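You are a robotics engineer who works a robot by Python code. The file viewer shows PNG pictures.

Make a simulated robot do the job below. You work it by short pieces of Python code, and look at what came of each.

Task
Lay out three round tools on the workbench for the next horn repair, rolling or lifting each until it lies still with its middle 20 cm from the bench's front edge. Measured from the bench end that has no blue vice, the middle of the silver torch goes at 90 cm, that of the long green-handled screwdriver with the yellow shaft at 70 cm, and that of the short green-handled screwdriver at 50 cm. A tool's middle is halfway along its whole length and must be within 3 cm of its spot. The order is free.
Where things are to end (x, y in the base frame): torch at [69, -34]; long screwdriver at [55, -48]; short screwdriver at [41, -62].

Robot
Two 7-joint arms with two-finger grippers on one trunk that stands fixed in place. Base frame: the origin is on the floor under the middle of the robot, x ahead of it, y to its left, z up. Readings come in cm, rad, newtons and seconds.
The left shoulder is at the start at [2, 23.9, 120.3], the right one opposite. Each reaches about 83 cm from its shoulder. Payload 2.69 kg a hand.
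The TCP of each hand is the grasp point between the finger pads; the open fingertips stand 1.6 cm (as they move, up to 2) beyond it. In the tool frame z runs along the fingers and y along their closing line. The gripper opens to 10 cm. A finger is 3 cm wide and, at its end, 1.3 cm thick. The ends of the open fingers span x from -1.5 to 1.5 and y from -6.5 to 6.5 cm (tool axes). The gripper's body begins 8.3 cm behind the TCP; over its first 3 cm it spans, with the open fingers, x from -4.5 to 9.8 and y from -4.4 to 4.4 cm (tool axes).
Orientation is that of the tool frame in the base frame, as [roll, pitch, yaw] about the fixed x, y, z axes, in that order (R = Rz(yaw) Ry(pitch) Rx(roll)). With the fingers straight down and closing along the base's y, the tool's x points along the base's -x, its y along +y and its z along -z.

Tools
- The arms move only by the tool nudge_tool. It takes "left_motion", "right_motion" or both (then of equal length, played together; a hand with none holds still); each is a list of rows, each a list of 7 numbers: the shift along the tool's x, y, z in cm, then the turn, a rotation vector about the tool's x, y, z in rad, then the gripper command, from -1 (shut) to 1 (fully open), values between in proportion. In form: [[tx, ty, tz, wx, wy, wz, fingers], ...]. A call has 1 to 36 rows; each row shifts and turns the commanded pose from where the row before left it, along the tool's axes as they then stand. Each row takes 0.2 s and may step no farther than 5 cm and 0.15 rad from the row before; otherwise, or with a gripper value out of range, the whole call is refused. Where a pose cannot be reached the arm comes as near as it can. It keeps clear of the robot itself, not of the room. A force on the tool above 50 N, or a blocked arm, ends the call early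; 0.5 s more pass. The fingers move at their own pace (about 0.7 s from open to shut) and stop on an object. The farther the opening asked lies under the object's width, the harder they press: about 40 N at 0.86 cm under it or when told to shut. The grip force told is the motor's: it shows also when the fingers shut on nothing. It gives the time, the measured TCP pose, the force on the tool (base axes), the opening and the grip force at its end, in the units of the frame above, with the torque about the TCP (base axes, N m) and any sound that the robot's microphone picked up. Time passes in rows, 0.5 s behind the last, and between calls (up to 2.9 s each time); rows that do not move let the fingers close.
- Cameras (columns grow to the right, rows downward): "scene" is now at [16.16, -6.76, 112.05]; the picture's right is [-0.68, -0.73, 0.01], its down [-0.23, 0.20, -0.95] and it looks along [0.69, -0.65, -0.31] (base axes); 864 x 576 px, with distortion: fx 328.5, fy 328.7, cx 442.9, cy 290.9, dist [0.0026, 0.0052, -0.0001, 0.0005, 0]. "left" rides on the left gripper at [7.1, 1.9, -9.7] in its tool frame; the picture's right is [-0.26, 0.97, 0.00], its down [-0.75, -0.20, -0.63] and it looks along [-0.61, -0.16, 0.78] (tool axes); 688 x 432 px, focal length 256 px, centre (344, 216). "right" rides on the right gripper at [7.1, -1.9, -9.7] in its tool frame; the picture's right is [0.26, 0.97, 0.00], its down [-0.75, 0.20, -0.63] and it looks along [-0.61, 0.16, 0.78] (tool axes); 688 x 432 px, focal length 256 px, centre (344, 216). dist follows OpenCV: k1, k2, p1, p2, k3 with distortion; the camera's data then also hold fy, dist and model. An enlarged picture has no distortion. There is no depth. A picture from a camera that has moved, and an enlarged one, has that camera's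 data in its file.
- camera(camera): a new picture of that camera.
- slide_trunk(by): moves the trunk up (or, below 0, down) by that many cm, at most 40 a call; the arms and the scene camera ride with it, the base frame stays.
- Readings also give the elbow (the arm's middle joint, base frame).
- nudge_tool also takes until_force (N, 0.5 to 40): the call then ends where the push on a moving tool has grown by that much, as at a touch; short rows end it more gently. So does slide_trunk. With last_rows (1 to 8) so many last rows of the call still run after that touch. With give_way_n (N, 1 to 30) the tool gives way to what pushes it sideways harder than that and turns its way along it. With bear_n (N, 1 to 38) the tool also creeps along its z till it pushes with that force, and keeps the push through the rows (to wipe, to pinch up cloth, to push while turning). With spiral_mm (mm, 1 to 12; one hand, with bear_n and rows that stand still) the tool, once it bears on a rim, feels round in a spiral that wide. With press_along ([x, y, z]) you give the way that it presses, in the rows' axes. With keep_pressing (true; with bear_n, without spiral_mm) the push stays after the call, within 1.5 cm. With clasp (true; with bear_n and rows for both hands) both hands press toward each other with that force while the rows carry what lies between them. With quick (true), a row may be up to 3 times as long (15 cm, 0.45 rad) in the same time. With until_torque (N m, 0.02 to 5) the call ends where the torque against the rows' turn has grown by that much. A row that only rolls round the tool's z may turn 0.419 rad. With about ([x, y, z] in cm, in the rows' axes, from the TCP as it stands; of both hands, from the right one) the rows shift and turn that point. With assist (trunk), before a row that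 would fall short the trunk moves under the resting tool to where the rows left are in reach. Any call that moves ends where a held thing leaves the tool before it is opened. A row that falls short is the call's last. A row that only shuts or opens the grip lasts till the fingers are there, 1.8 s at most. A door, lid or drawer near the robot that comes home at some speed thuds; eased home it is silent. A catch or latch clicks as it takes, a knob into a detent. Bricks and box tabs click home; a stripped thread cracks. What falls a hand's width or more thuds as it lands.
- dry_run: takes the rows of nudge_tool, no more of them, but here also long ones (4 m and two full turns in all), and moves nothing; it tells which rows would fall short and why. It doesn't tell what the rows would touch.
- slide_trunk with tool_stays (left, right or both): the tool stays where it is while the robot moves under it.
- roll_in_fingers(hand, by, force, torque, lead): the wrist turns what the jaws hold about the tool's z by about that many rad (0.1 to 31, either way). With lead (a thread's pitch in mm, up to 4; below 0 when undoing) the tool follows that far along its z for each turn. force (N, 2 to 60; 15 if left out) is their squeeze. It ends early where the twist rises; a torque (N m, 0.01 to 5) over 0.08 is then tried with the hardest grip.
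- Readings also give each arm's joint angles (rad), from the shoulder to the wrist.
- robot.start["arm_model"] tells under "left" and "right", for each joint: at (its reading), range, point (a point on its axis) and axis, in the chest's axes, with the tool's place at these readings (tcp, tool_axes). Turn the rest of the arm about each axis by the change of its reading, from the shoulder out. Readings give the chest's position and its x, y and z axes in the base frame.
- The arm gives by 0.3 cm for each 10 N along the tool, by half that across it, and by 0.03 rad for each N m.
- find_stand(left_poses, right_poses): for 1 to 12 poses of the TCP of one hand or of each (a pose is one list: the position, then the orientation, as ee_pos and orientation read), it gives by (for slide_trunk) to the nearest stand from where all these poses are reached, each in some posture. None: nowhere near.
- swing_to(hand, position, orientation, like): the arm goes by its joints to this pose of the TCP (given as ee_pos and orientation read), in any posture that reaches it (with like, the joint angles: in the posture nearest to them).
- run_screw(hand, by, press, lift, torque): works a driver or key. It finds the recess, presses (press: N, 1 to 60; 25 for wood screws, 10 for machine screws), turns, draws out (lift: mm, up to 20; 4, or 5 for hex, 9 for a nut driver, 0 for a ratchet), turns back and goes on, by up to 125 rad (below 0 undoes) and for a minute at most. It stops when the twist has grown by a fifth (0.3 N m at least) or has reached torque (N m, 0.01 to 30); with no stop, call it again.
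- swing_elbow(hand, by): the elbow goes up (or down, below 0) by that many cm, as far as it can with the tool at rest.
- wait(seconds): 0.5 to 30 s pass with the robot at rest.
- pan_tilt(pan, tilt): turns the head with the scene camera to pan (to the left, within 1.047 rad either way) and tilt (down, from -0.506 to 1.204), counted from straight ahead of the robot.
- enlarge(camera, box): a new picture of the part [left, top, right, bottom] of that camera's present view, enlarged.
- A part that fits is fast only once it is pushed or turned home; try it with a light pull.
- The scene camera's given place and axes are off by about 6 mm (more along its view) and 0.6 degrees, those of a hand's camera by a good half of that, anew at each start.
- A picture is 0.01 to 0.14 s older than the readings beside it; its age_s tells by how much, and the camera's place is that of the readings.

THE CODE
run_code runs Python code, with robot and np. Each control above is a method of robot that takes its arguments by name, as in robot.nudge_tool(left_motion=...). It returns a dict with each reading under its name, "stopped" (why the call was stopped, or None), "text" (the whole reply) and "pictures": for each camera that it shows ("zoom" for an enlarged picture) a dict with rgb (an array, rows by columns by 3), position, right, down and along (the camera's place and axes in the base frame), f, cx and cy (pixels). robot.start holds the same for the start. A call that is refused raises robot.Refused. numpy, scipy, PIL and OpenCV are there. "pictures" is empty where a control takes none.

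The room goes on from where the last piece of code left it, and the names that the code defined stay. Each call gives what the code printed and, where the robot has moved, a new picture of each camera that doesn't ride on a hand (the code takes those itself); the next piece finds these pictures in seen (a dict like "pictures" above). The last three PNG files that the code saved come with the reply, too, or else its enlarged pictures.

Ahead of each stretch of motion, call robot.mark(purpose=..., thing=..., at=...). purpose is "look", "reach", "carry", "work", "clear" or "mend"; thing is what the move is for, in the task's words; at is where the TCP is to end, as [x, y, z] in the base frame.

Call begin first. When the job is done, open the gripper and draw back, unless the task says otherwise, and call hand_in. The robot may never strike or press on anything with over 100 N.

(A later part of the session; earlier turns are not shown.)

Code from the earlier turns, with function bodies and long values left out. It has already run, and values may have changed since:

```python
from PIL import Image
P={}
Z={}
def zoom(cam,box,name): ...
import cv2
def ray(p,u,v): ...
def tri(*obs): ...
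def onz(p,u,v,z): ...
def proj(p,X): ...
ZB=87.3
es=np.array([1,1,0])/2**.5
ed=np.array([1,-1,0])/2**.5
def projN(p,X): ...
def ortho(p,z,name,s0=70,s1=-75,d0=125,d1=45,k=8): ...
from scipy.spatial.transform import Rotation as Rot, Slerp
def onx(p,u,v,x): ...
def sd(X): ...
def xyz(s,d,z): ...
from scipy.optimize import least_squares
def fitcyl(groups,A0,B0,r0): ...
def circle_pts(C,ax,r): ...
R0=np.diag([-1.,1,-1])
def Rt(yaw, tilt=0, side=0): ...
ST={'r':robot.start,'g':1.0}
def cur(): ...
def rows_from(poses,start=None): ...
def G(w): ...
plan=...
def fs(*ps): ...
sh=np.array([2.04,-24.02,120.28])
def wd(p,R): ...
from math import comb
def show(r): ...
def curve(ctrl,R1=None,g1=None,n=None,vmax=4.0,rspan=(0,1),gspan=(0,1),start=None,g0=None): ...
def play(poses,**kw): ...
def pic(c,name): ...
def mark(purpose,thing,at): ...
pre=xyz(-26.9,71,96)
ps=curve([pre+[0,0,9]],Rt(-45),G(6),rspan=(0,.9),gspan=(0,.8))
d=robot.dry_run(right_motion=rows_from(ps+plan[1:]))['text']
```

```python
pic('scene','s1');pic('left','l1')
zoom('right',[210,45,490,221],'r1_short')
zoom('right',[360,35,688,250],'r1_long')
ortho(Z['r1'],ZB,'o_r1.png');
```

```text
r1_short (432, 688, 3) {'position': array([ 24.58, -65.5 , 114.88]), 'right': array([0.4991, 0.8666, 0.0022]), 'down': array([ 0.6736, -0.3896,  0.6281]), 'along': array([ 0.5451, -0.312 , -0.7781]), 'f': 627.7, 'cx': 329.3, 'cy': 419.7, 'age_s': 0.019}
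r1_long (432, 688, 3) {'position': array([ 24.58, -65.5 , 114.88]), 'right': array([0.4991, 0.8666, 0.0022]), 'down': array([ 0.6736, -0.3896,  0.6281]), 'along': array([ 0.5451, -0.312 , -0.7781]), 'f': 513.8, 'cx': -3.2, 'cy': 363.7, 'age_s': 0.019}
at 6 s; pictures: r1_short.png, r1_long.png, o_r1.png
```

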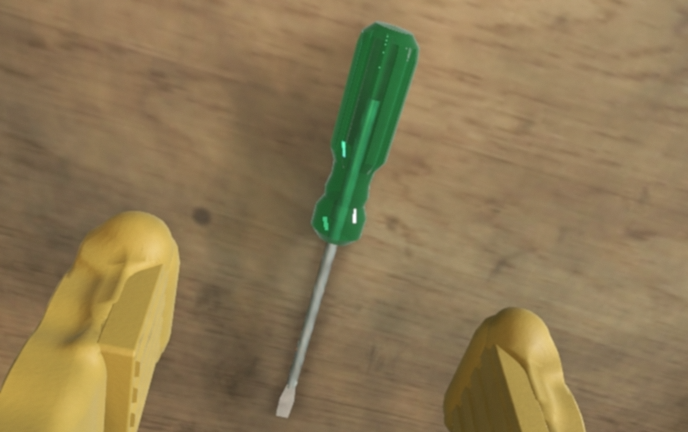

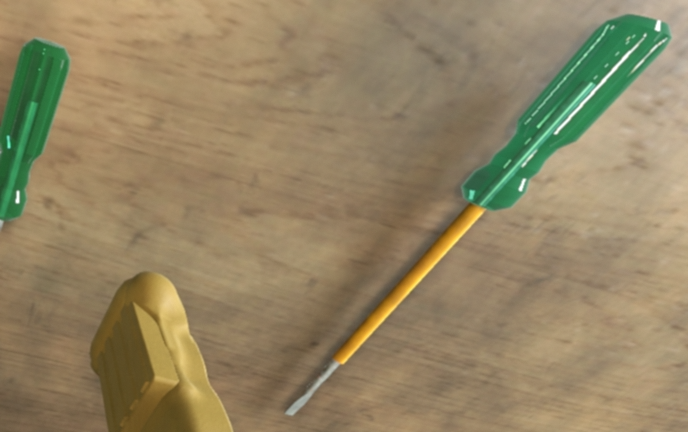

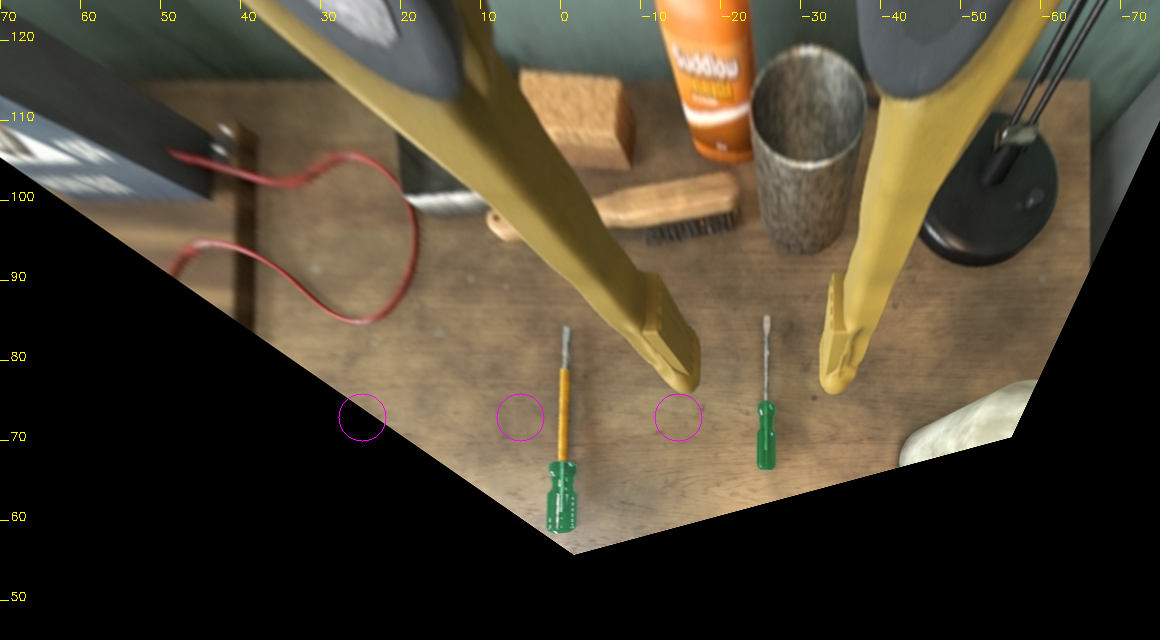

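```python
Z['s0'],Z['l0'],Z['r0']=P['scene'],P['left'],P['right']
def corr(p,e):
    M=np.array([p['right'],p['down'],p['along']]).T
    M2=M@Rot.from_rotvec(e[3:]).as_matrix();q=dict(p)
    q['position']=p['position']+M@e[:3];q['right'],q['down'],q['along']=M2.T;return q
E={c:np.zeros(6) for c in 'slr'}
def C(n): return corr(Z[n],E[n[0]])
K=6
Sg,Dg=np.meshgrid(np.arange(66,-66,-1/K),np.arange(100,52,-1/K))
def gray(n,z):
    p=C(n);u,v=projN(p,Sg[...,None]*es+Dg[...,None]*ed+np.array([0,0,z]))
    im=cv2.remap(p['rgb'],u.astype('f4'),v.astype('f4'),cv2.INTER_CUBIC)
    h=cv2.cvtColor(cv2.GaussianBlur(im,(0,0),1),cv2.COLOR_RGB2HSV)
    ok=(h[...,0]>8)&(h[...,0]<25)&(h[...,1]<150)&(h[...,1]>25)&(h[...,2]>45)&~((Sg>35)&(Dg>61))&~((Sg>25)&(Dg>60)&(Dg<75))&(Dg>54.5)&(Dg<93)
    g=np.log(cv2.cvtColor(im,cv2.COLOR_RGB2GRAY).astype('f4')+5);g=cv2.GaussianBlur(g,(0,0),1.3)-cv2.GaussianBlur(g,(0,0),6)
    return g,cv2.erode(ok.astype('u1'),np.ones((9,9),'u1'))
def matches(names,z,w=18,m=10,th=.72):
    Gs={n:gray(n,z) for n in names};out=[]
    for i,a in enumerate(names):
        for b in names[i+1:]:
            (ga,oa),(gb,ob)=Gs[a],Gs[b];c=0;ca,cb=C(a),C(b)
            for y in range(w+m,ga.shape[0]-w-m,18):
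                for x in range(w+m,ga.shape[1]-w-m,18):
                    if not(oa[y-w:y+w,x-w:x+w].all() and ob[y-w:y+w,x-w:x+w].all()):continue
                    R=cv2.matchTemplate(gb[y-w-m:y+w+m,x-w-m:x+w+m],ga[y-w:y+w,x-w:x+w],cv2.TM_CCOEFF_NORMED)
                    _,mx,_,(j,k)=cv2.minMaxLoc(R)
                    if mx<th or min(j,k)==0 or max(j,k)==2*m:continue
                    dx=j-m+.5*(R[k,j-1]-R[k,j+1])/(R[k,j-1]-2*mx+R[k,j+1]);dy=k-m+.5*(R[k-1,j]-R[k+1,j])/(R[k-1,j]-2*mx+R[k+1,j])
                    out.append((a,np.array(projN(ca,xyz(Sg[y,x],Dg[y,x],z)),float),b,np.array(projN(cb,xyz(Sg[y,x]-dx/K,Dg[y,x]-dy/K,z)),float)));c+=1
            if c:print(a,b,c,end='; ')
    return out
def bundle(M,z0):
    gp={}
    for a,ua,b,ub in M: gp.setdefault((a,b),[]).append((ua,ub))
    def loc(n,U):
        p=Z[n];Mx=np.array([p['right'],p['down'],p['along']]);return np.array([Mx@ray(p,*u)[1] for u in U])
    gp={k:(loc(k[0],[x[0] for x in v]),loc(k[1],[x[1] for x in v])) for k,v in gp.items()}
    sig=np.r_[[.35,.35,.5],[.006]*3,[.2,.2,.3],[.0035]*3,[.2,.2,.3],[.0035]*3]
    def res(x):
        e=dict(s=x[0:6],l=x[6:12],r=x[12:18]);o=[x[:18]/sig]
        for (a,b),(da,db) in gp.items():
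            X=[]
            for n,dd in((a,da),(b,db)):
                q=corr(Z[n],e[n[0]]);D=dd@np.array([q['right'],q['down'],q['along']]);X.append(q['position']+D*((x[18]-q['position'][2])/D[:,2])[:,None])
            o.append(((X[0]-X[1])[:,:2]/(0.12*max(1,(len(da)/6)**.5))).ravel())
        return np.concatenate(o)
    s=least_squares(res,np.r_[np.zeros(18),z0],loss='soft_l1',x_scale=np.r_[sig,.5])
    cov=np.linalg.inv(s.jac.T@s.jac)
    print('\nz',s.x[18].round(2),'+-',cov[18,18]**.5,'med',np.median(np.abs(s.fun[18:])).round(2));print(s.x[:18].reshape(3,6).round(4))
    E.update(s=s.x[0:6],l=s.x[6:12],r=s.x[12:18]);return s.x[18]
names=['s0','l0','r0','s1','l1','r1']
ZB=bundle(matches(names,87.7),87.7);ZB=bundle(matches(names,ZB),ZB)
def T3(*o): X,e=tri(*[(C(n),u,v) for n,u,v in o]);return sd(X),e
print('short tip',T3(('s_short',252,173),('r_short',163,371),('r1_short',282,416)))
print('short butt',T3(('s_short',520,377),('r_short',485,35),('r1_short',391,28)))
print('short inner',T3(('r_short',440,86),('r1_short',374,101)))
print('knot',T3(('s_short',536,296),('r_short',146,14),('r1_short',202,216)))
print('long tip',T3(('s_long',314,117),('l_long',235,392),('r1_long',288,414)))
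print('long yellow end',T3(('s_long',330,157),('l_long',227,342),('r1_long',340,361)))
print('long inner',T3(('l_long',189,105),('r_long',449,172),('r1_long',590,87)))
print('long butt',T3(('s_long',422,412),('l_long',180,60),('r_long',513,128),('r1_long',645,18)))
```

```text
s0 l0 53; s0 r0 84; s0 s1 145; s0 l1 49; s0 r1 48; l0 r0 36; l0 s1 47; l0 l1 47; l0 r1 26; r0 s1 80; r0 l1 38; r0 r1 31; s1 l1 45; s1 r1 37; l1 r1 27; 
z 87.92 +- 0.2328116747248283 med 0.09
[[-3.685e-01  4.090e-02 -2.554e-01  6.500e-03 -2.100e-03 -5.000e-04]
 [-1.450e-02  6.270e-02  2.289e-01 -1.900e-03 -3.900e-03  6.000e-04]
 [ 1.690e-02  4.711e-01  5.409e-01 -1.900e-03  5.000e-03 -2.600e-03]]
s0 l0 53; s0 r0 82; s0 s1 150; s0 l1 51; s0 r1 52; l0 r0 36; l0 s1 49; l0 l1 46; l0 r1 25; r0 s1 79; r0 l1 40; r0 r1 27; s1 l1 50; s1 r1 46; l1 r1 25; 
z 87.92 +- 0.23195893020398703 med 0.08
[[-3.489e-01  4.240e-02 -2.670e-01  6.500e-03 -2.200e-03 -4.000e-04]
 [-2.340e-02  6.150e-02  2.222e-01 -1.700e-03 -3.800e-03  6.000e-04]
 [ 1.390e-02  4.623e-01  5.470e-01 -2.000e-03  5.100e-03 -2.600e-03]]
short tip (array([-25.61,  84.84,  88.96]), [0.16, 0.1, 0.07])
short butt (array([-25.69,  66.89,  88.96]), [0.1, 0.13, 0.04])
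short inner (array([-25.55,  69.23,  88.99]), [0.01, 0.01])
knot (array([-31.27,  75.73,  87.88]), [0.13, 0.09, 0.05])
long tip (array([-1.94, 83.68, 88.73]), [0.14, 0.1, 0.06])
long yellow end (array([-1.84, 78.5 , 89.01]), [0.18, 0.17, 0.06])
long inner (array([-1.75, 61.98, 89.18]), [0.03, 0.01, 0.02])
long butt (array([-1.94, 59.48, 89.18]), [0.1, 0.16, 0.02, 0.1])
at 6 s; pictures: none, as the robot has not moved
```

```python
g=xyz(-25.65,70.4,90.1)
mark('reach','short green-handled screwdriver',g)
play(curve([g+[0,0,8],g+[0,0,1.0]],Rt(-45)))
pic('right','r2');zoom('scene',[590,205,725,295],'s2z')
p=C('r2');im=p['rgb'].copy()
for X in [xyz(-25.61,84.84,88.96),xyz(-25.69,66.89,88.96),cur()[0],cur()[0]*[1,1,0]+[0,0,88.96]]:
    cv2.drawMarker(im,tuple(proj(p,X).round().astype(int).tolist()),(255,0,255),0,9)
Image.fromarray(im).resize((1376,864)).save('r2.png')
```

```text
t 7.2 stopped None pos [31.87, -67.93, 91.05] sd [-25.5   70.57  91.05] ori [3.14, 0.003, 2.358] F [0.3, 0.1, -0.5] T [0.01, 0.01, 0.03] open 5.99 grip 0.1 elbow [22.07, -42.93, 126.85]
   right joints allow a turn about the tool's z of [3.84, -3.316]
s2z (576, 864, 3) {'position': array([ 15.98,  -6.77, 102.01]), 'right': array([-0.6834, -0.73  ,  0.0117]), 'down': array([-0.2333,  0.2031, -0.951 ]), 'along': array([ 0.6918, -0.6526, -0.3091]), 'f': 2106.1, 'cx': -937.8, 'cy': 549.4, 'age_s': 0.037}
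at 7 s; pictures: scene, s2z.png, r2.png
```

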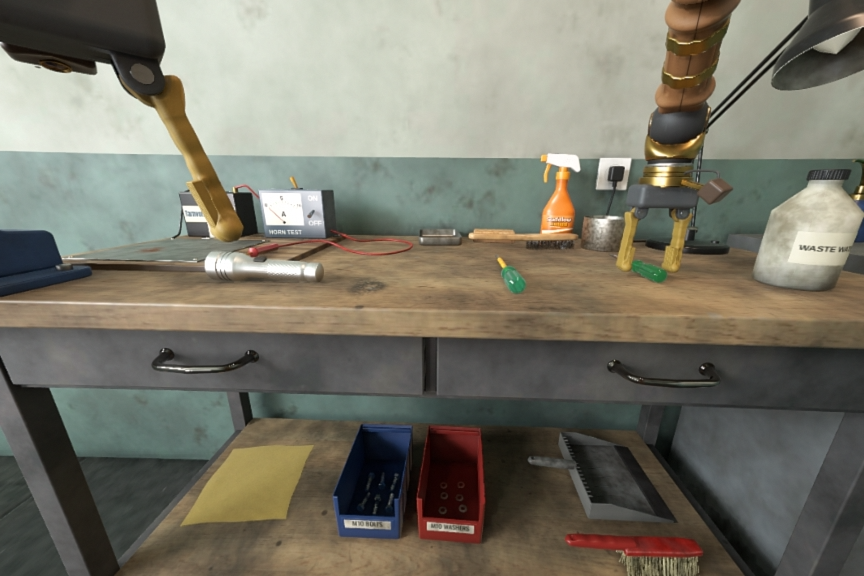

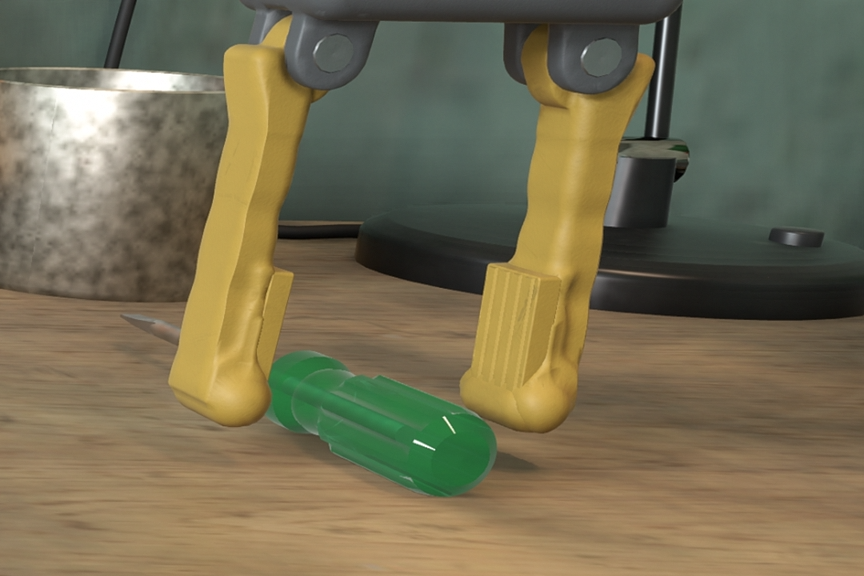

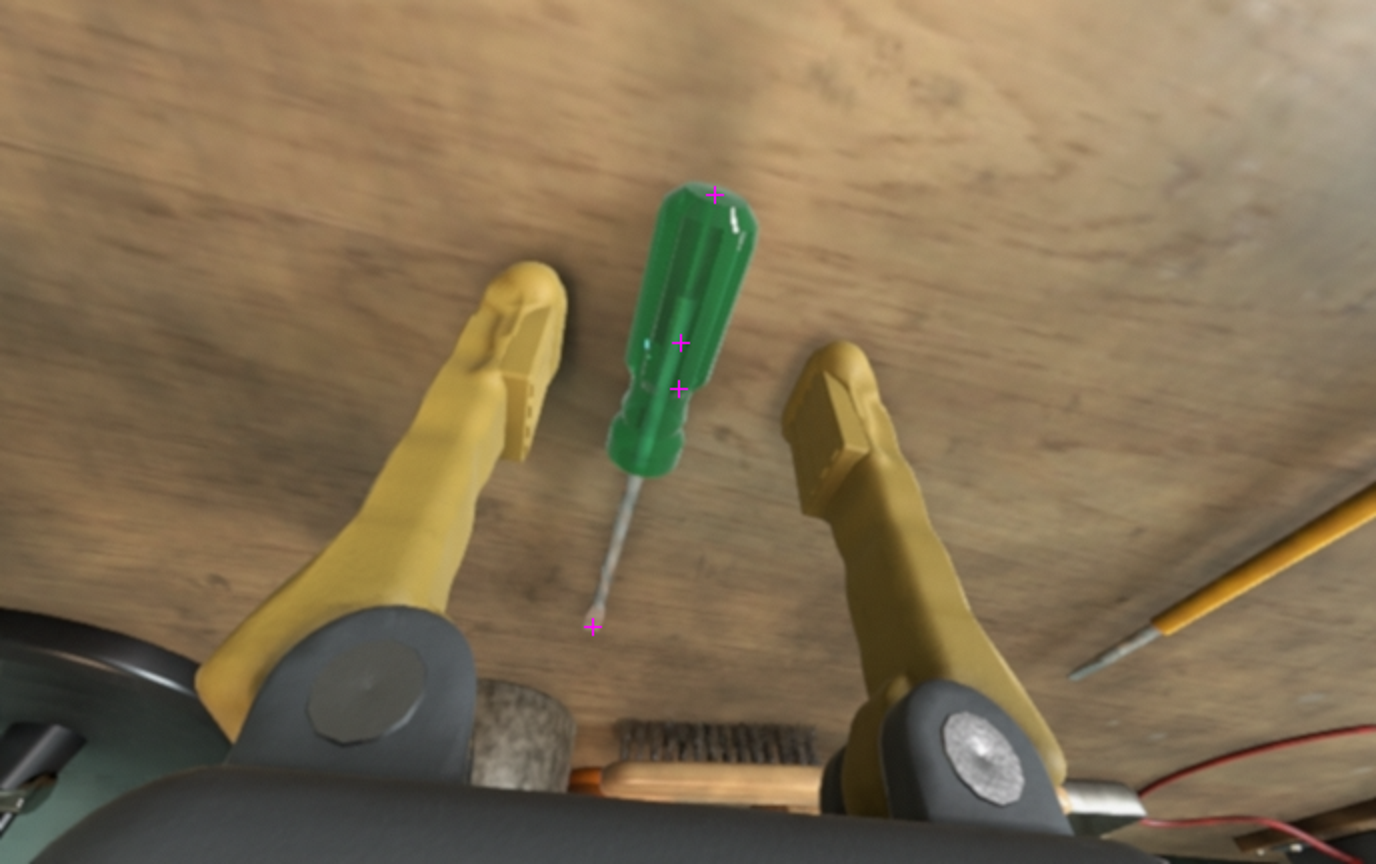

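```python
p,R=cur();g=xyz(-25.72,70.4,89.85)
ps=[(p+(g-p)*f,R,G(6)) for f in (.25,.5,.65,.78,.9,1)]
r=play(ps,until_force=3)
up=0.12 if r['stopped'] else 0
r=robot.nudge_tool(right_motion=[[0,0,-up,0,0,0,G(4)],[0,0,0,0,0,0,G(2.6)],[0,0,0,0,0,0,G(1.3)]]);ST['g']=G(1.3);show(r)
pic('right','r3');zoom('scene',[590,205,725,295],'s3z');
```

```text
t 8.6 stopped None pos [31.62, -68.11, 90.01] sd [-25.8   70.52  90.01] ori [-3.141, 0.005, 2.358] F [0.0, -0.4, 1.9] T [0.02, -0.02, -0.02] open 5.99 grip 0.2 elbow [22.16, -43.53, 126.71]
   right joints allow a turn about the tool's z of [3.84, -3.316]
t 10.3 stopped None pos [31.71, -67.89, 89.74] sd [-25.58  70.43  89.74] ori [3.141, -0.002, 2.358] F [0.6, 0.6, 1.0] T [0.0, 0.0, 0.04] open 2.11 grip 31.5 elbow [22.45, -43.46, 126.15]
   left_mean force [-0.13, -0.07, 0.03]
   right_mean force [0.14, 0.47, 2.99]
   right joints allow a turn about the tool's z of [3.84, -3.316]
s3z (576, 864, 3) {'position': array([ 15.98,  -6.76, 102.01]), 'right': array([-0.6834, -0.7299,  0.0117]), 'down': array([-0.2332,  0.203 , -0.951 ]), 'along': array([ 0.6918, -0.6527, -0.309 ]), 'f': 2106.1, 'cx': -937.8, 'cy': 549.4, 'age_s': 0.043}
at 10 s; pictures: scene, r3.png, s3z.png
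```

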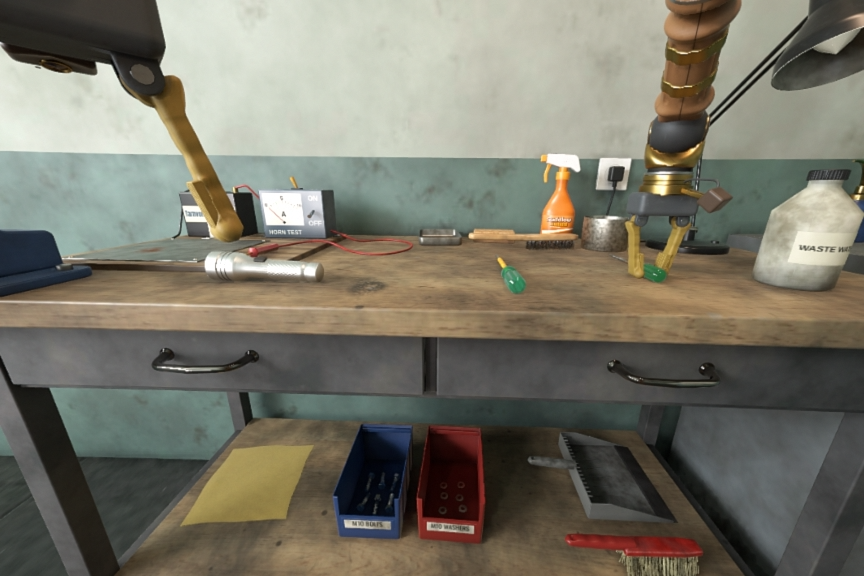

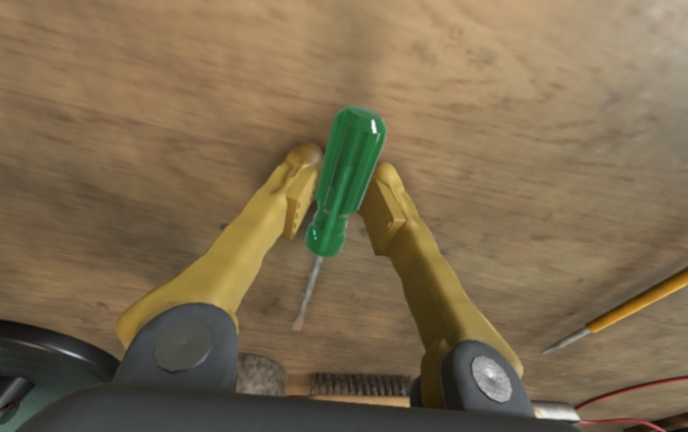

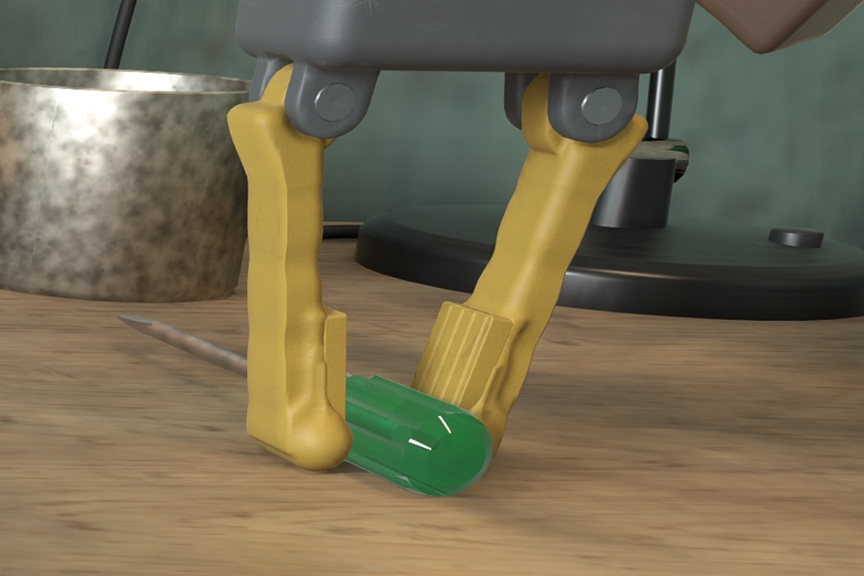

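```python
ZB=87.95
ortho(C('r0'),ZB,'o_r0.png');ortho(C('r1'),ZB,'o_r1.png');ortho(C('l1'),ZB,'o_l1.png');
```

```text
at 10 s; pictures: o_r0.png, o_r1.png, o_l1.png
```

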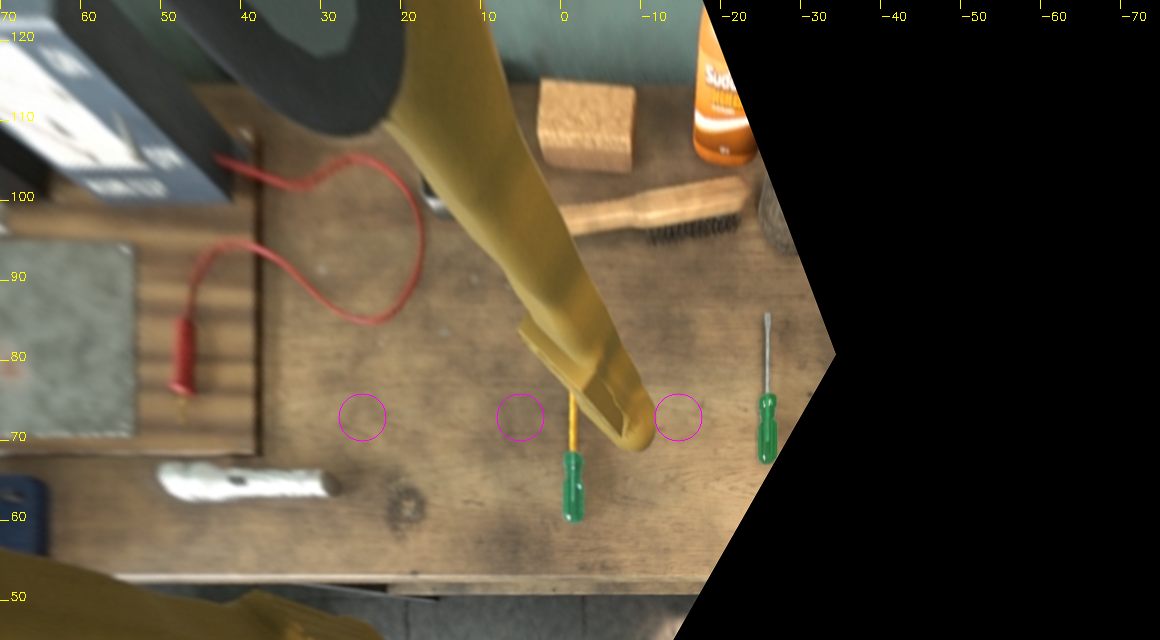

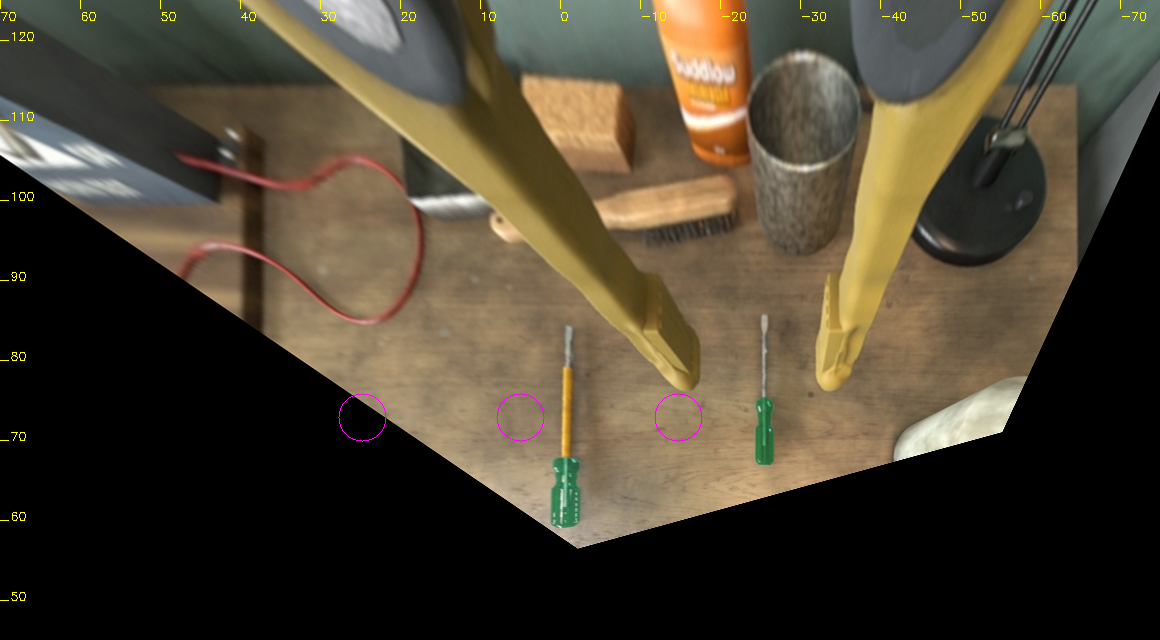

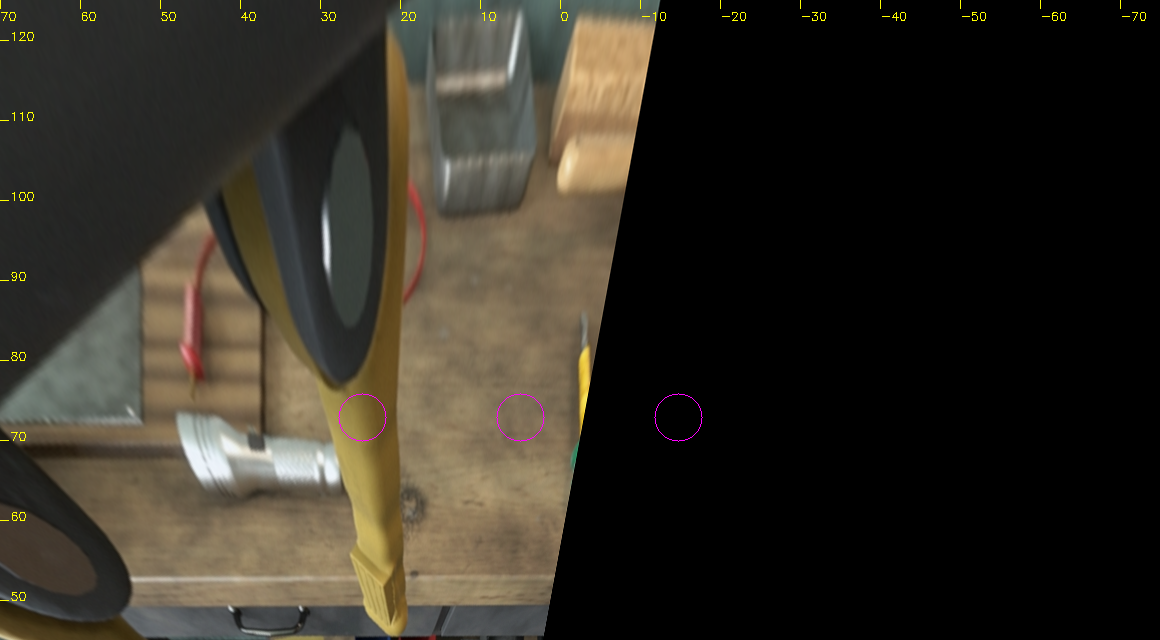

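```python
g=xyz(-14.75,67.3,89.75)
mark('carry','short green-handled screwdriver',g)
p,R=cur()
ps=curve([p+[0,0,5.5],g+[0,0,6],g+[0,0,.8]],Rt(-45),n=9)
r=play(ps)
if r['stopped'] is None and r['right_opening']>1.8:
    r=robot.nudge_tool(right_motion=[[0,0,dz,0,0,0,ST['g']] for dz in (.3,.25,.15,.1)],until_force=3);show(r)
pic('right','r4');zoom('scene',[530,205,665,295],'s4z');
```

```text
t 12.5 stopped stopped in row 9 (right hand): the held thing left the tool; the commanded pose is now the measured one pos [37.21, -58.06, 91.81] sd [-14.74  67.37  91.81] ori [-3.135, 0.006, 2.356] F [0.3, -1.6, 2.8] T [-0.04, -0.01, -0.01] open 1.14 grip 0.1 elbow [25.03, -35.79, 129.91]
   right joints allow a turn about the tool's z of [3.665, -3.665]
   stopped in row 9 (right hand) the held thing left the tool; the commanded pose is now the measured one
s4z (576, 864, 3) {'position': array([ 15.98,  -6.75, 102.09]), 'right': array([-0.6834, -0.7299,  0.0118]), 'down': array([-0.2332,  0.2029, -0.951 ]), 'along': array([ 0.6918, -0.6527, -0.3089]), 'f': 2104.2, 'cx': -555.8, 'cy': 549.4, 'age_s': 0.018}
at 13 s; pictures: scene, r4.png, s4z.png
```

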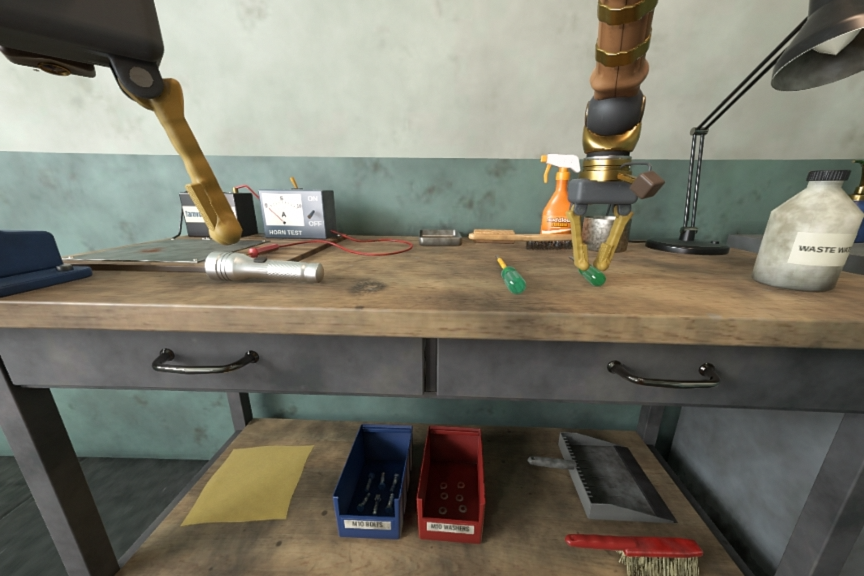

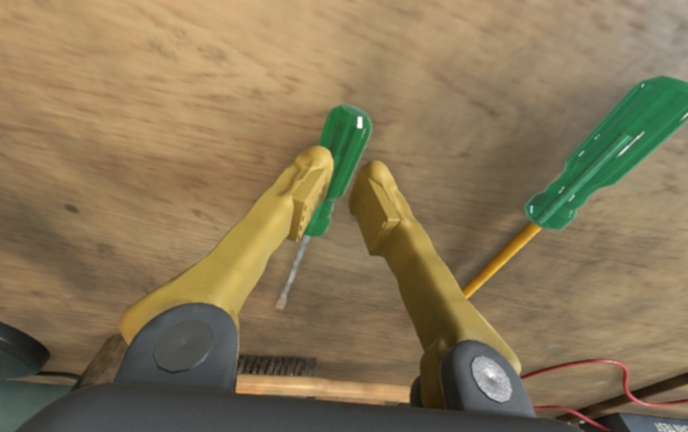

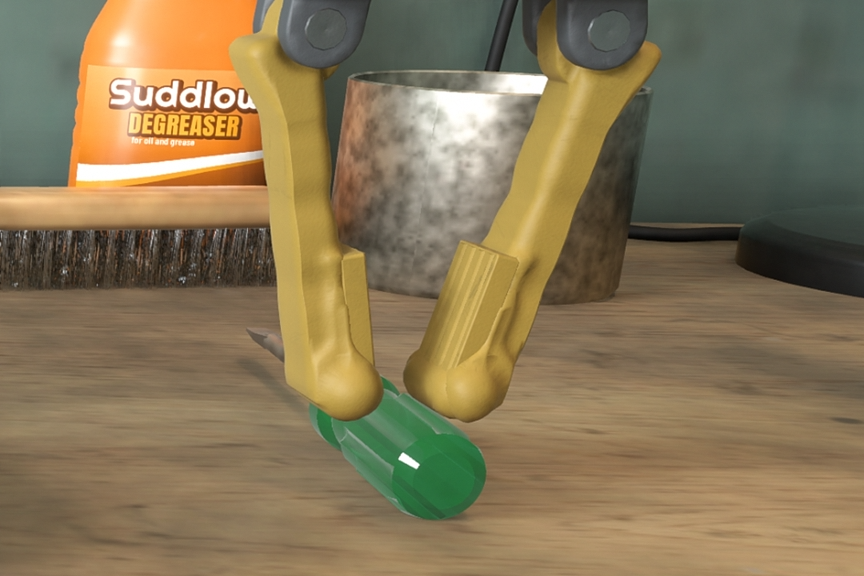

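```python
print(ST['r']['text'])
zoom('right',[150,90,510,316],'r4z')
def OZ(n,u,v,z): return sd(onz(C(n),u,v,z))
print('tip',OZ('r4',280,308,89.0),T3(('r4',280,308),('s4z',250,329)))
print('butt',OZ('r4',350,109,89.0),T3(('r4',350,109),('s4z',445,478)))
zoom('right',[400,60,688,310],'r4long')
zoom('scene',[465,245,555,305],'s4long');
```

```text
t: 12.5
left_ee_pos: [42.79, -4.88, 99.99]
left_orientation: [3.139, -0.002, -3.141]
left_ft_force: [0.1, -0.1, 0.0]
left_wrist_torque: [0.01, 0.04, 0.0]
left_opening: 9.99
left_gripper_force: 0.1
left_joint angles: [2.485, -0.204, 0.738, 1.497, -0.36, -1.038, 0.899]
left_elbow: [22.71, 15.63, 133.46]
right_ee_pos: [37.21, -58.06, 91.81]
right_orientation: [-3.135, 0.006, 2.356]
right_ft_force: [0.3, -1.6, 2.8]
right_wrist_torque: [-0.04, -0.01, -0.01]
right_opening: 1.14
right_gripper_force: 0.1
right_joint angles: [2.34, 0.302, -0.864, 1.59, 0.578, -0.867, -0.429]
right_elbow: [25.03, -35.79, 129.91]
right joints allow a turn about the tool's z of: [3.665, -3.665]
trunk travel left (down, up): [-33.0, 36.0]
chest position: [1.94, 0.11, 110.22]
chest axes: [[0.9999, 0.0, -0.0172], [0.0, 1.0, -0.0001], [0.0172, 0.0001, 0.9999]]
head pan, tilt: [-0.752, 0.302]
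stopped in row 9 (right hand): the held thing left the tool; the commanded pose is now the measured one
r4z (432, 688, 3) {'position': array([ 30.86, -54.37, 101.44]), 'right': array([ 0.5   ,  0.866 , -0.0084]), 'down': array([ 0.6734, -0.3826,  0.6326]), 'along': array([ 0.5447, -0.3219, -0.7744]), 'f': 488.7, 'cx': 370.8, 'cy': 240.8, 'age_s': 0.036}
tip [-16.51  82.39  89.  ] (array([-16.55,  82.55,  88.87]), [0.04, 0.04])
butt [-15.27  64.44  89.  ] (array([-15.24,  64.47,  88.96]), [0.02, 0.02])
r4long (432, 688, 3) {'position': array([ 30.86, -54.37, 101.44]), 'right': array([ 0.5   ,  0.866 , -0.0084]), 'down': array([ 0.6734, -0.3826,  0.6326]), 'along': array([ 0.5447, -0.3219, -0.7744]), 'f': 441.9, 'cx': 93.6, 'cy': 269.6, 'age_s': 0.036}
s4long (576, 864, 3) {'position': array([ 15.98,  -6.75, 102.09]), 'right': array([-0.6834, -0.7299,  0.0118]), 'down': array([-0.2332,  0.2029, -0.951 ]), 'along': array([ 0.6918, -0.6527, -0.3089]), 'f': 3154.8, 'cx': -212.1, 'cy': 440.6, 'age_s': 0.018}
at 13 s; pictures: r4z.png, r4long.png, s4long.png
```

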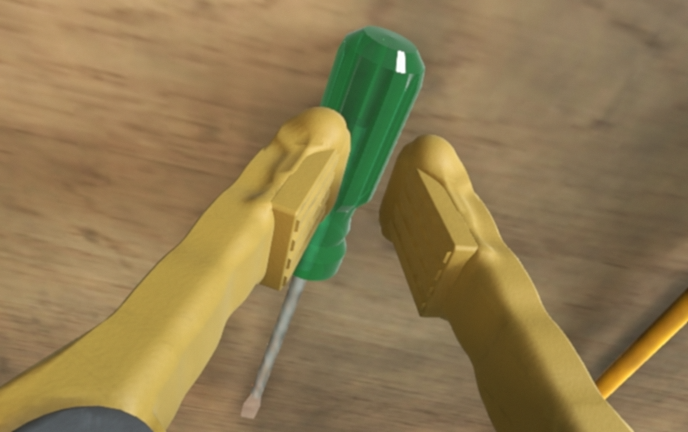

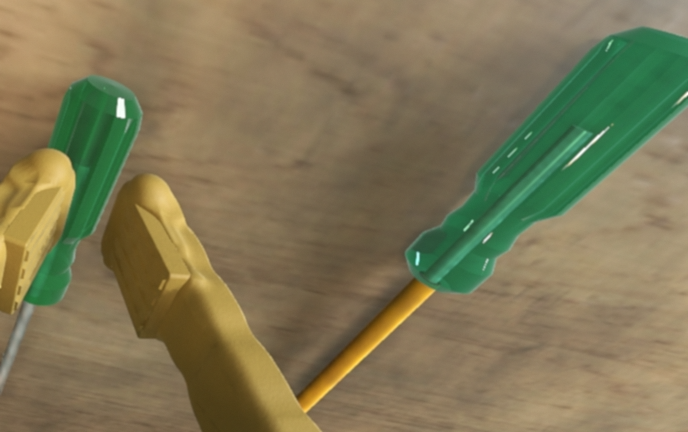

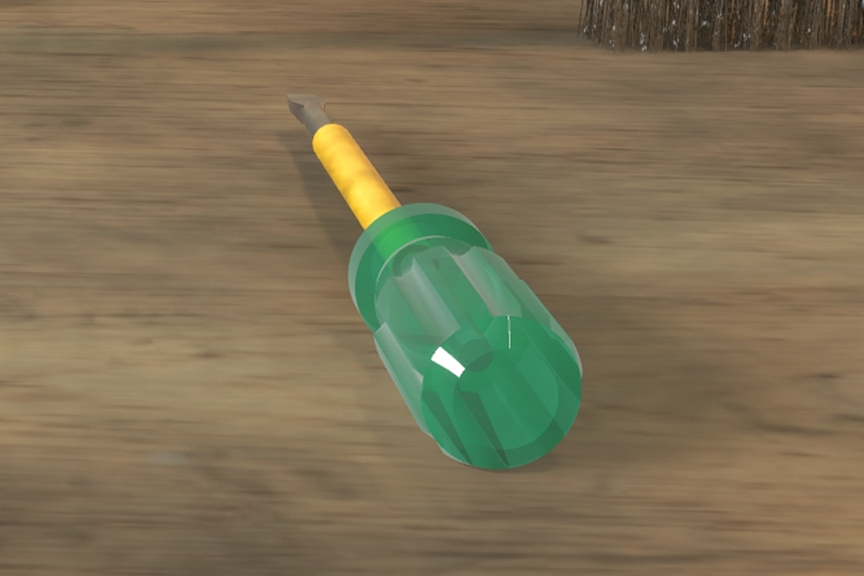

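```python
for nm,a,b in [('body end',(478,178),(555,215)),('collar start',(420,235),(495,268)),('collar end',(408,262),(470,293))]:
    print(nm,OZ('r4long',*a,89.15),OZ('r4long',*b,89.15))
for nm,a in [('body end',(395,198)),('neck',(358,220)),('collar',(330,238))]: print(nm,OZ('r_long',*a,89.15))
CMD={'p':cur()}
def go(ctrl,R1=None,g1=None,kw={},**k):
    ps=curve(ctrl,R1,g1,start=CMD['p'],**k);return run(ps,**kw)
def run(ps,**kw):
    r=robot.nudge_tool(right_motion=rows_from(ps,CMD['p']),**kw);ST['g']=ps[-1][2];show(r)
    CMD['p']=cur() if r['stopped'] else (np.array(ps[-1][0]),ps[-1][1]);return r
g=xyz(-1.85,65.1,89.75)
mark('reach','long green-handled screwdriver with the yellow shaft',g)
p,R=CMD['p']
go([p+[0,0,5],g+[0,0,8],g+[0,0,.7]],Rt(-45),G(5),n=9,gspan=(.12,.5))
pic('right','r5');zoom('scene',[460,205,625,315],'s5z');
```

```text
body end [-3.61 64.   89.15] [-0.21 64.42 89.15]
collar start [-3.8  66.23 89.15] [-0.27 66.71 89.15]
collar end [-3.39 67.3  89.15] [-0.18 67.92 89.15]
body end [-1.89 63.96 89.15]
neck [-1.87 65.41 89.15]
collar [-1.83 66.57 89.15]
t 15.3 stopped None pos [44.48, -47.39, 90.43] sd [-2.06 64.96 90.43] ori [-3.14, -0.002, 2.356] F [-0.6, -0.5, 0.1] T [0.0, -0.01, 0.03] open 4.95 grip 0.0 elbow [27.95, -27.8, 129.27]
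   right joints allow a turn about the tool's z of [3.491, -4.014]
s5z (576, 864, 3) {'position': array([ 15.99,  -6.77, 102.04]), 'right': array([-0.6834, -0.7299,  0.0118]), 'down': array([-0.2333,  0.2031, -0.951 ]), 'along': array([ 0.6917, -0.6527, -0.3091]), 'f': 1721.4, 'cx': -89.0, 'cy': 449.5, 'age_s': 0.036}
at 15 s; pictures: scene, r5.png, s5z.png
```

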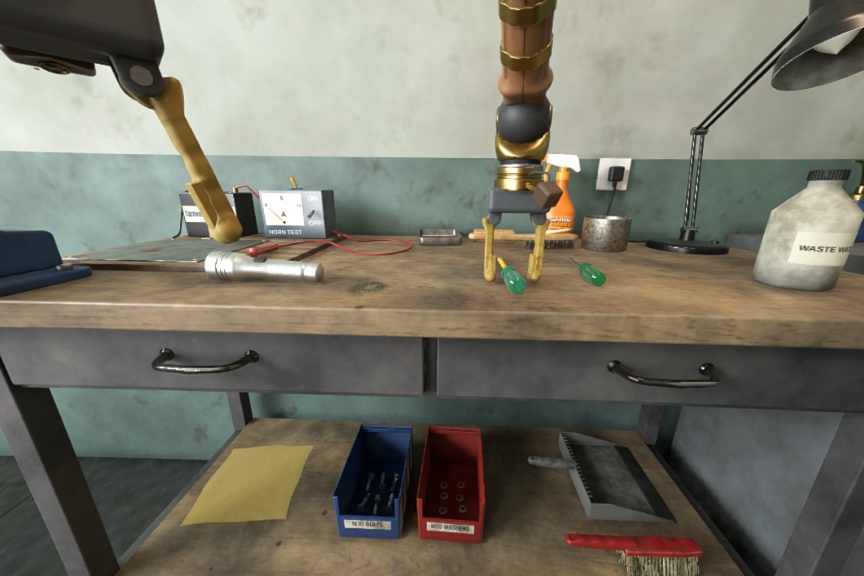

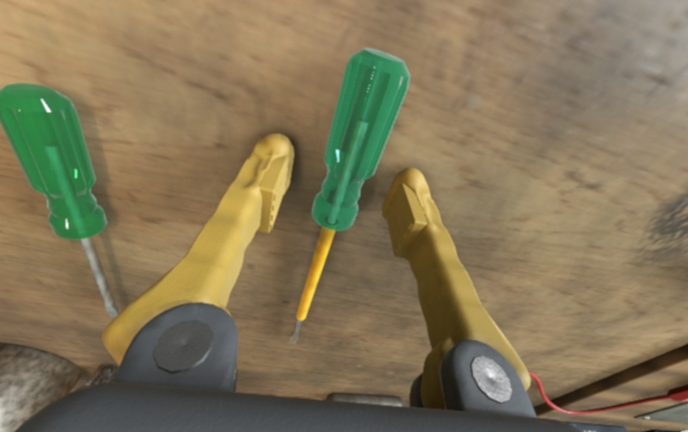

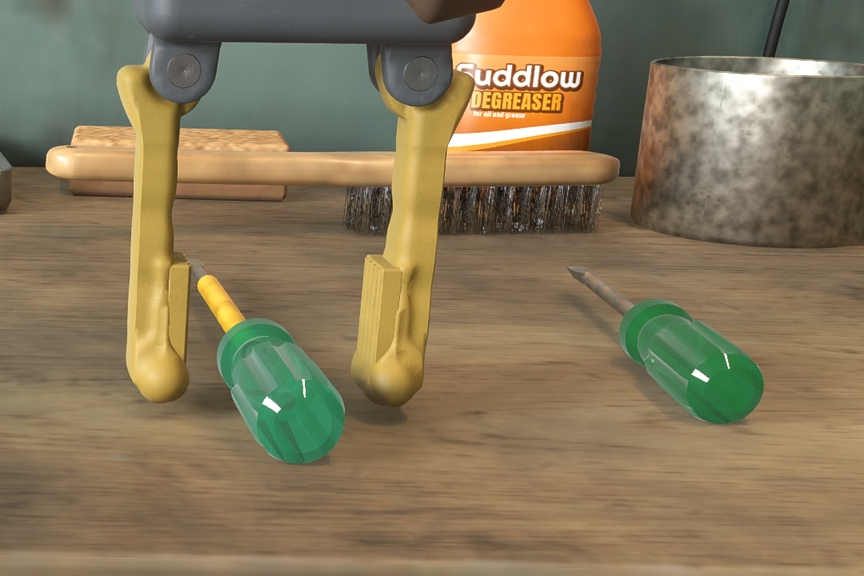

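```python
R=Rt(-45)
r=run([(xyz(-1.8,65.1,z),R,G(w)) for z,w in [(90.2,3.4),(89.95,3.0),(89.78,3.0),(89.66,3.0),(89.66,1.1)]])
zoom('right',[200,40,520,240],'r6z');zoom('scene',[465,235,564,301],'s6z');
```

```text
t 16.9 stopped None pos [44.45, -47.4, 89.83] sd [-2.09 64.95 89.83] ori [-3.141, -0.002, 2.359] F [-1.3, 0.7, 6.8] T [-0.02, 0.01, -0.02] open 2.26 grip 40.4 elbow [28.31, -27.95, 128.66]
   right joints allow a turn about the tool's z of [3.491, -4.014]
r6z (432, 688, 3) {'position': array([ 38.06, -43.65,  99.57]), 'right': array([ 4.994e-01,  8.663e-01, -2.000e-04]), 'down': array([ 0.6742, -0.3885,  0.628 ]), 'along': array([ 0.544 , -0.3138, -0.7782]), 'f': 549.8, 'cx': 309.6, 'cy': 379.4, 'age_s': 0.024}
s6z (576, 864, 3) {'position': array([ 15.95,  -6.73, 102.05]), 'right': array([-0.6834, -0.7299,  0.0118]), 'down': array([-0.2329,  0.2027, -0.9512]), 'along': array([ 0.6919, -0.6528, -0.3085]), 'f': 2868.4, 'cx': -192.9, 'cy': 487.6, 'age_s': 0.04}
at 17 s; pictures: scene, r6z.png, s6z.png
```

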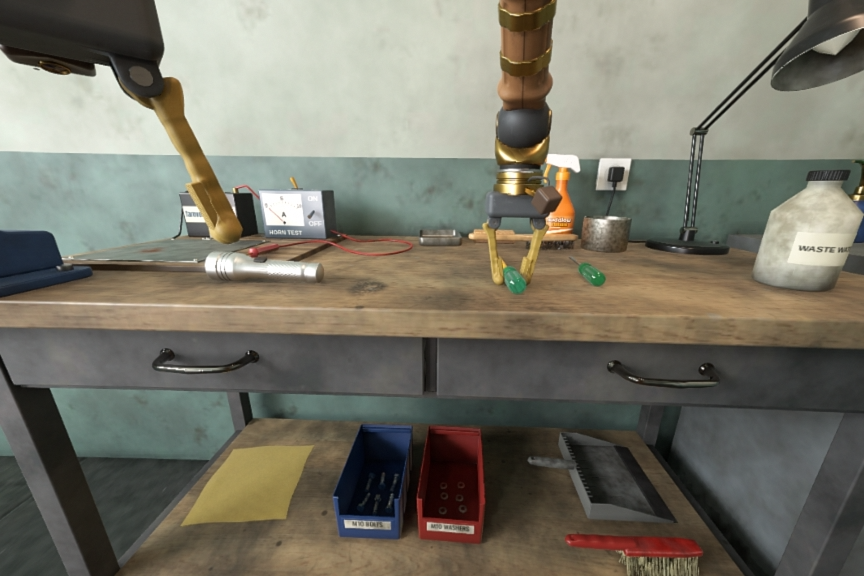

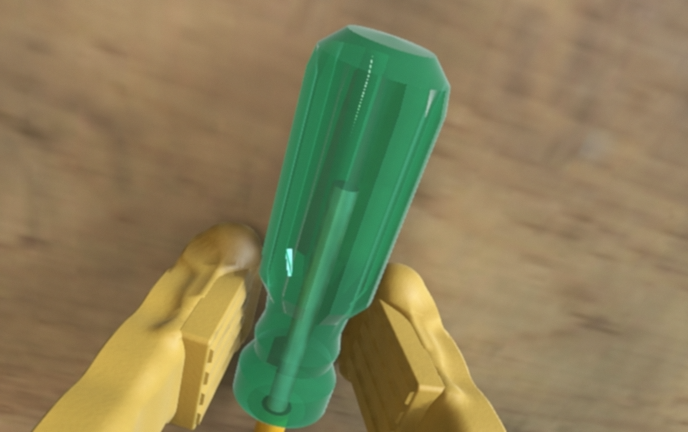

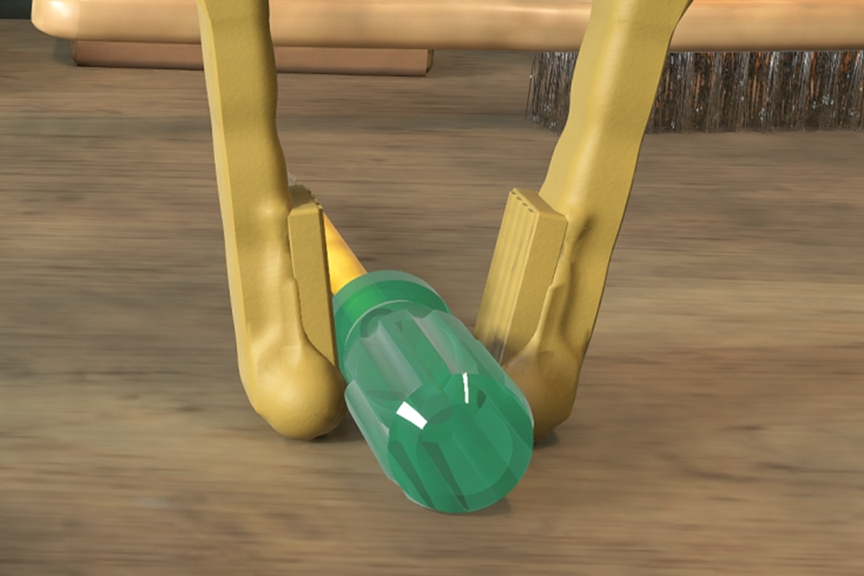

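```python
p,R=CMD['p'];g=xyz(5.35,66.25,89.83)
mark('carry','long green-handled screwdriver with the yellow shaft',g)
r=go([p+[0,0,2.2],g+[0,0,2.0],g],n=7)
zoom('right',[200,40,520,240],'r7z');zoom('scene',[410,235,509,301],'s7z');pic('right','r7');
```

```text
t 18.7 stopped None pos [50.44, -43.08, 89.87] sd [ 5.2  66.13 89.87] ori [-3.139, -0.002, 2.359] F [0.1, -1.4, 0.7] T [-0.06, 0.0, -0.02] open 2.26 grip 39.9 elbow [30.03, -25.5, 126.56]
   right joints allow a turn about the tool's z of [3.142, -4.014]
r7z (432, 688, 3) {'position': array([ 44.11, -39.25,  99.6 ]), 'right': array([ 0.4991,  0.8665, -0.0023]), 'down': array([ 0.6762, -0.3877,  0.6265]), 'along': array([ 0.542 , -0.3143, -0.7795]), 'f': 549.8, 'cx': 309.6, 'cy': 379.4, 'age_s': 0.044}
s7z (576, 864, 3) {'position': array([ 15.98,  -6.76, 102.04]), 'right': array([-0.6834, -0.7299,  0.0118]), 'down': array([-0.2333,  0.203 , -0.951 ]), 'along': array([ 0.6918, -0.6527, -0.309 ]), 'f': 2867.2, 'cx': 287.4, 'cy': 487.5, 'age_s': 0.026}
at 19 s; pictures: scene, r7z.png, s7z.png, r7.png
```

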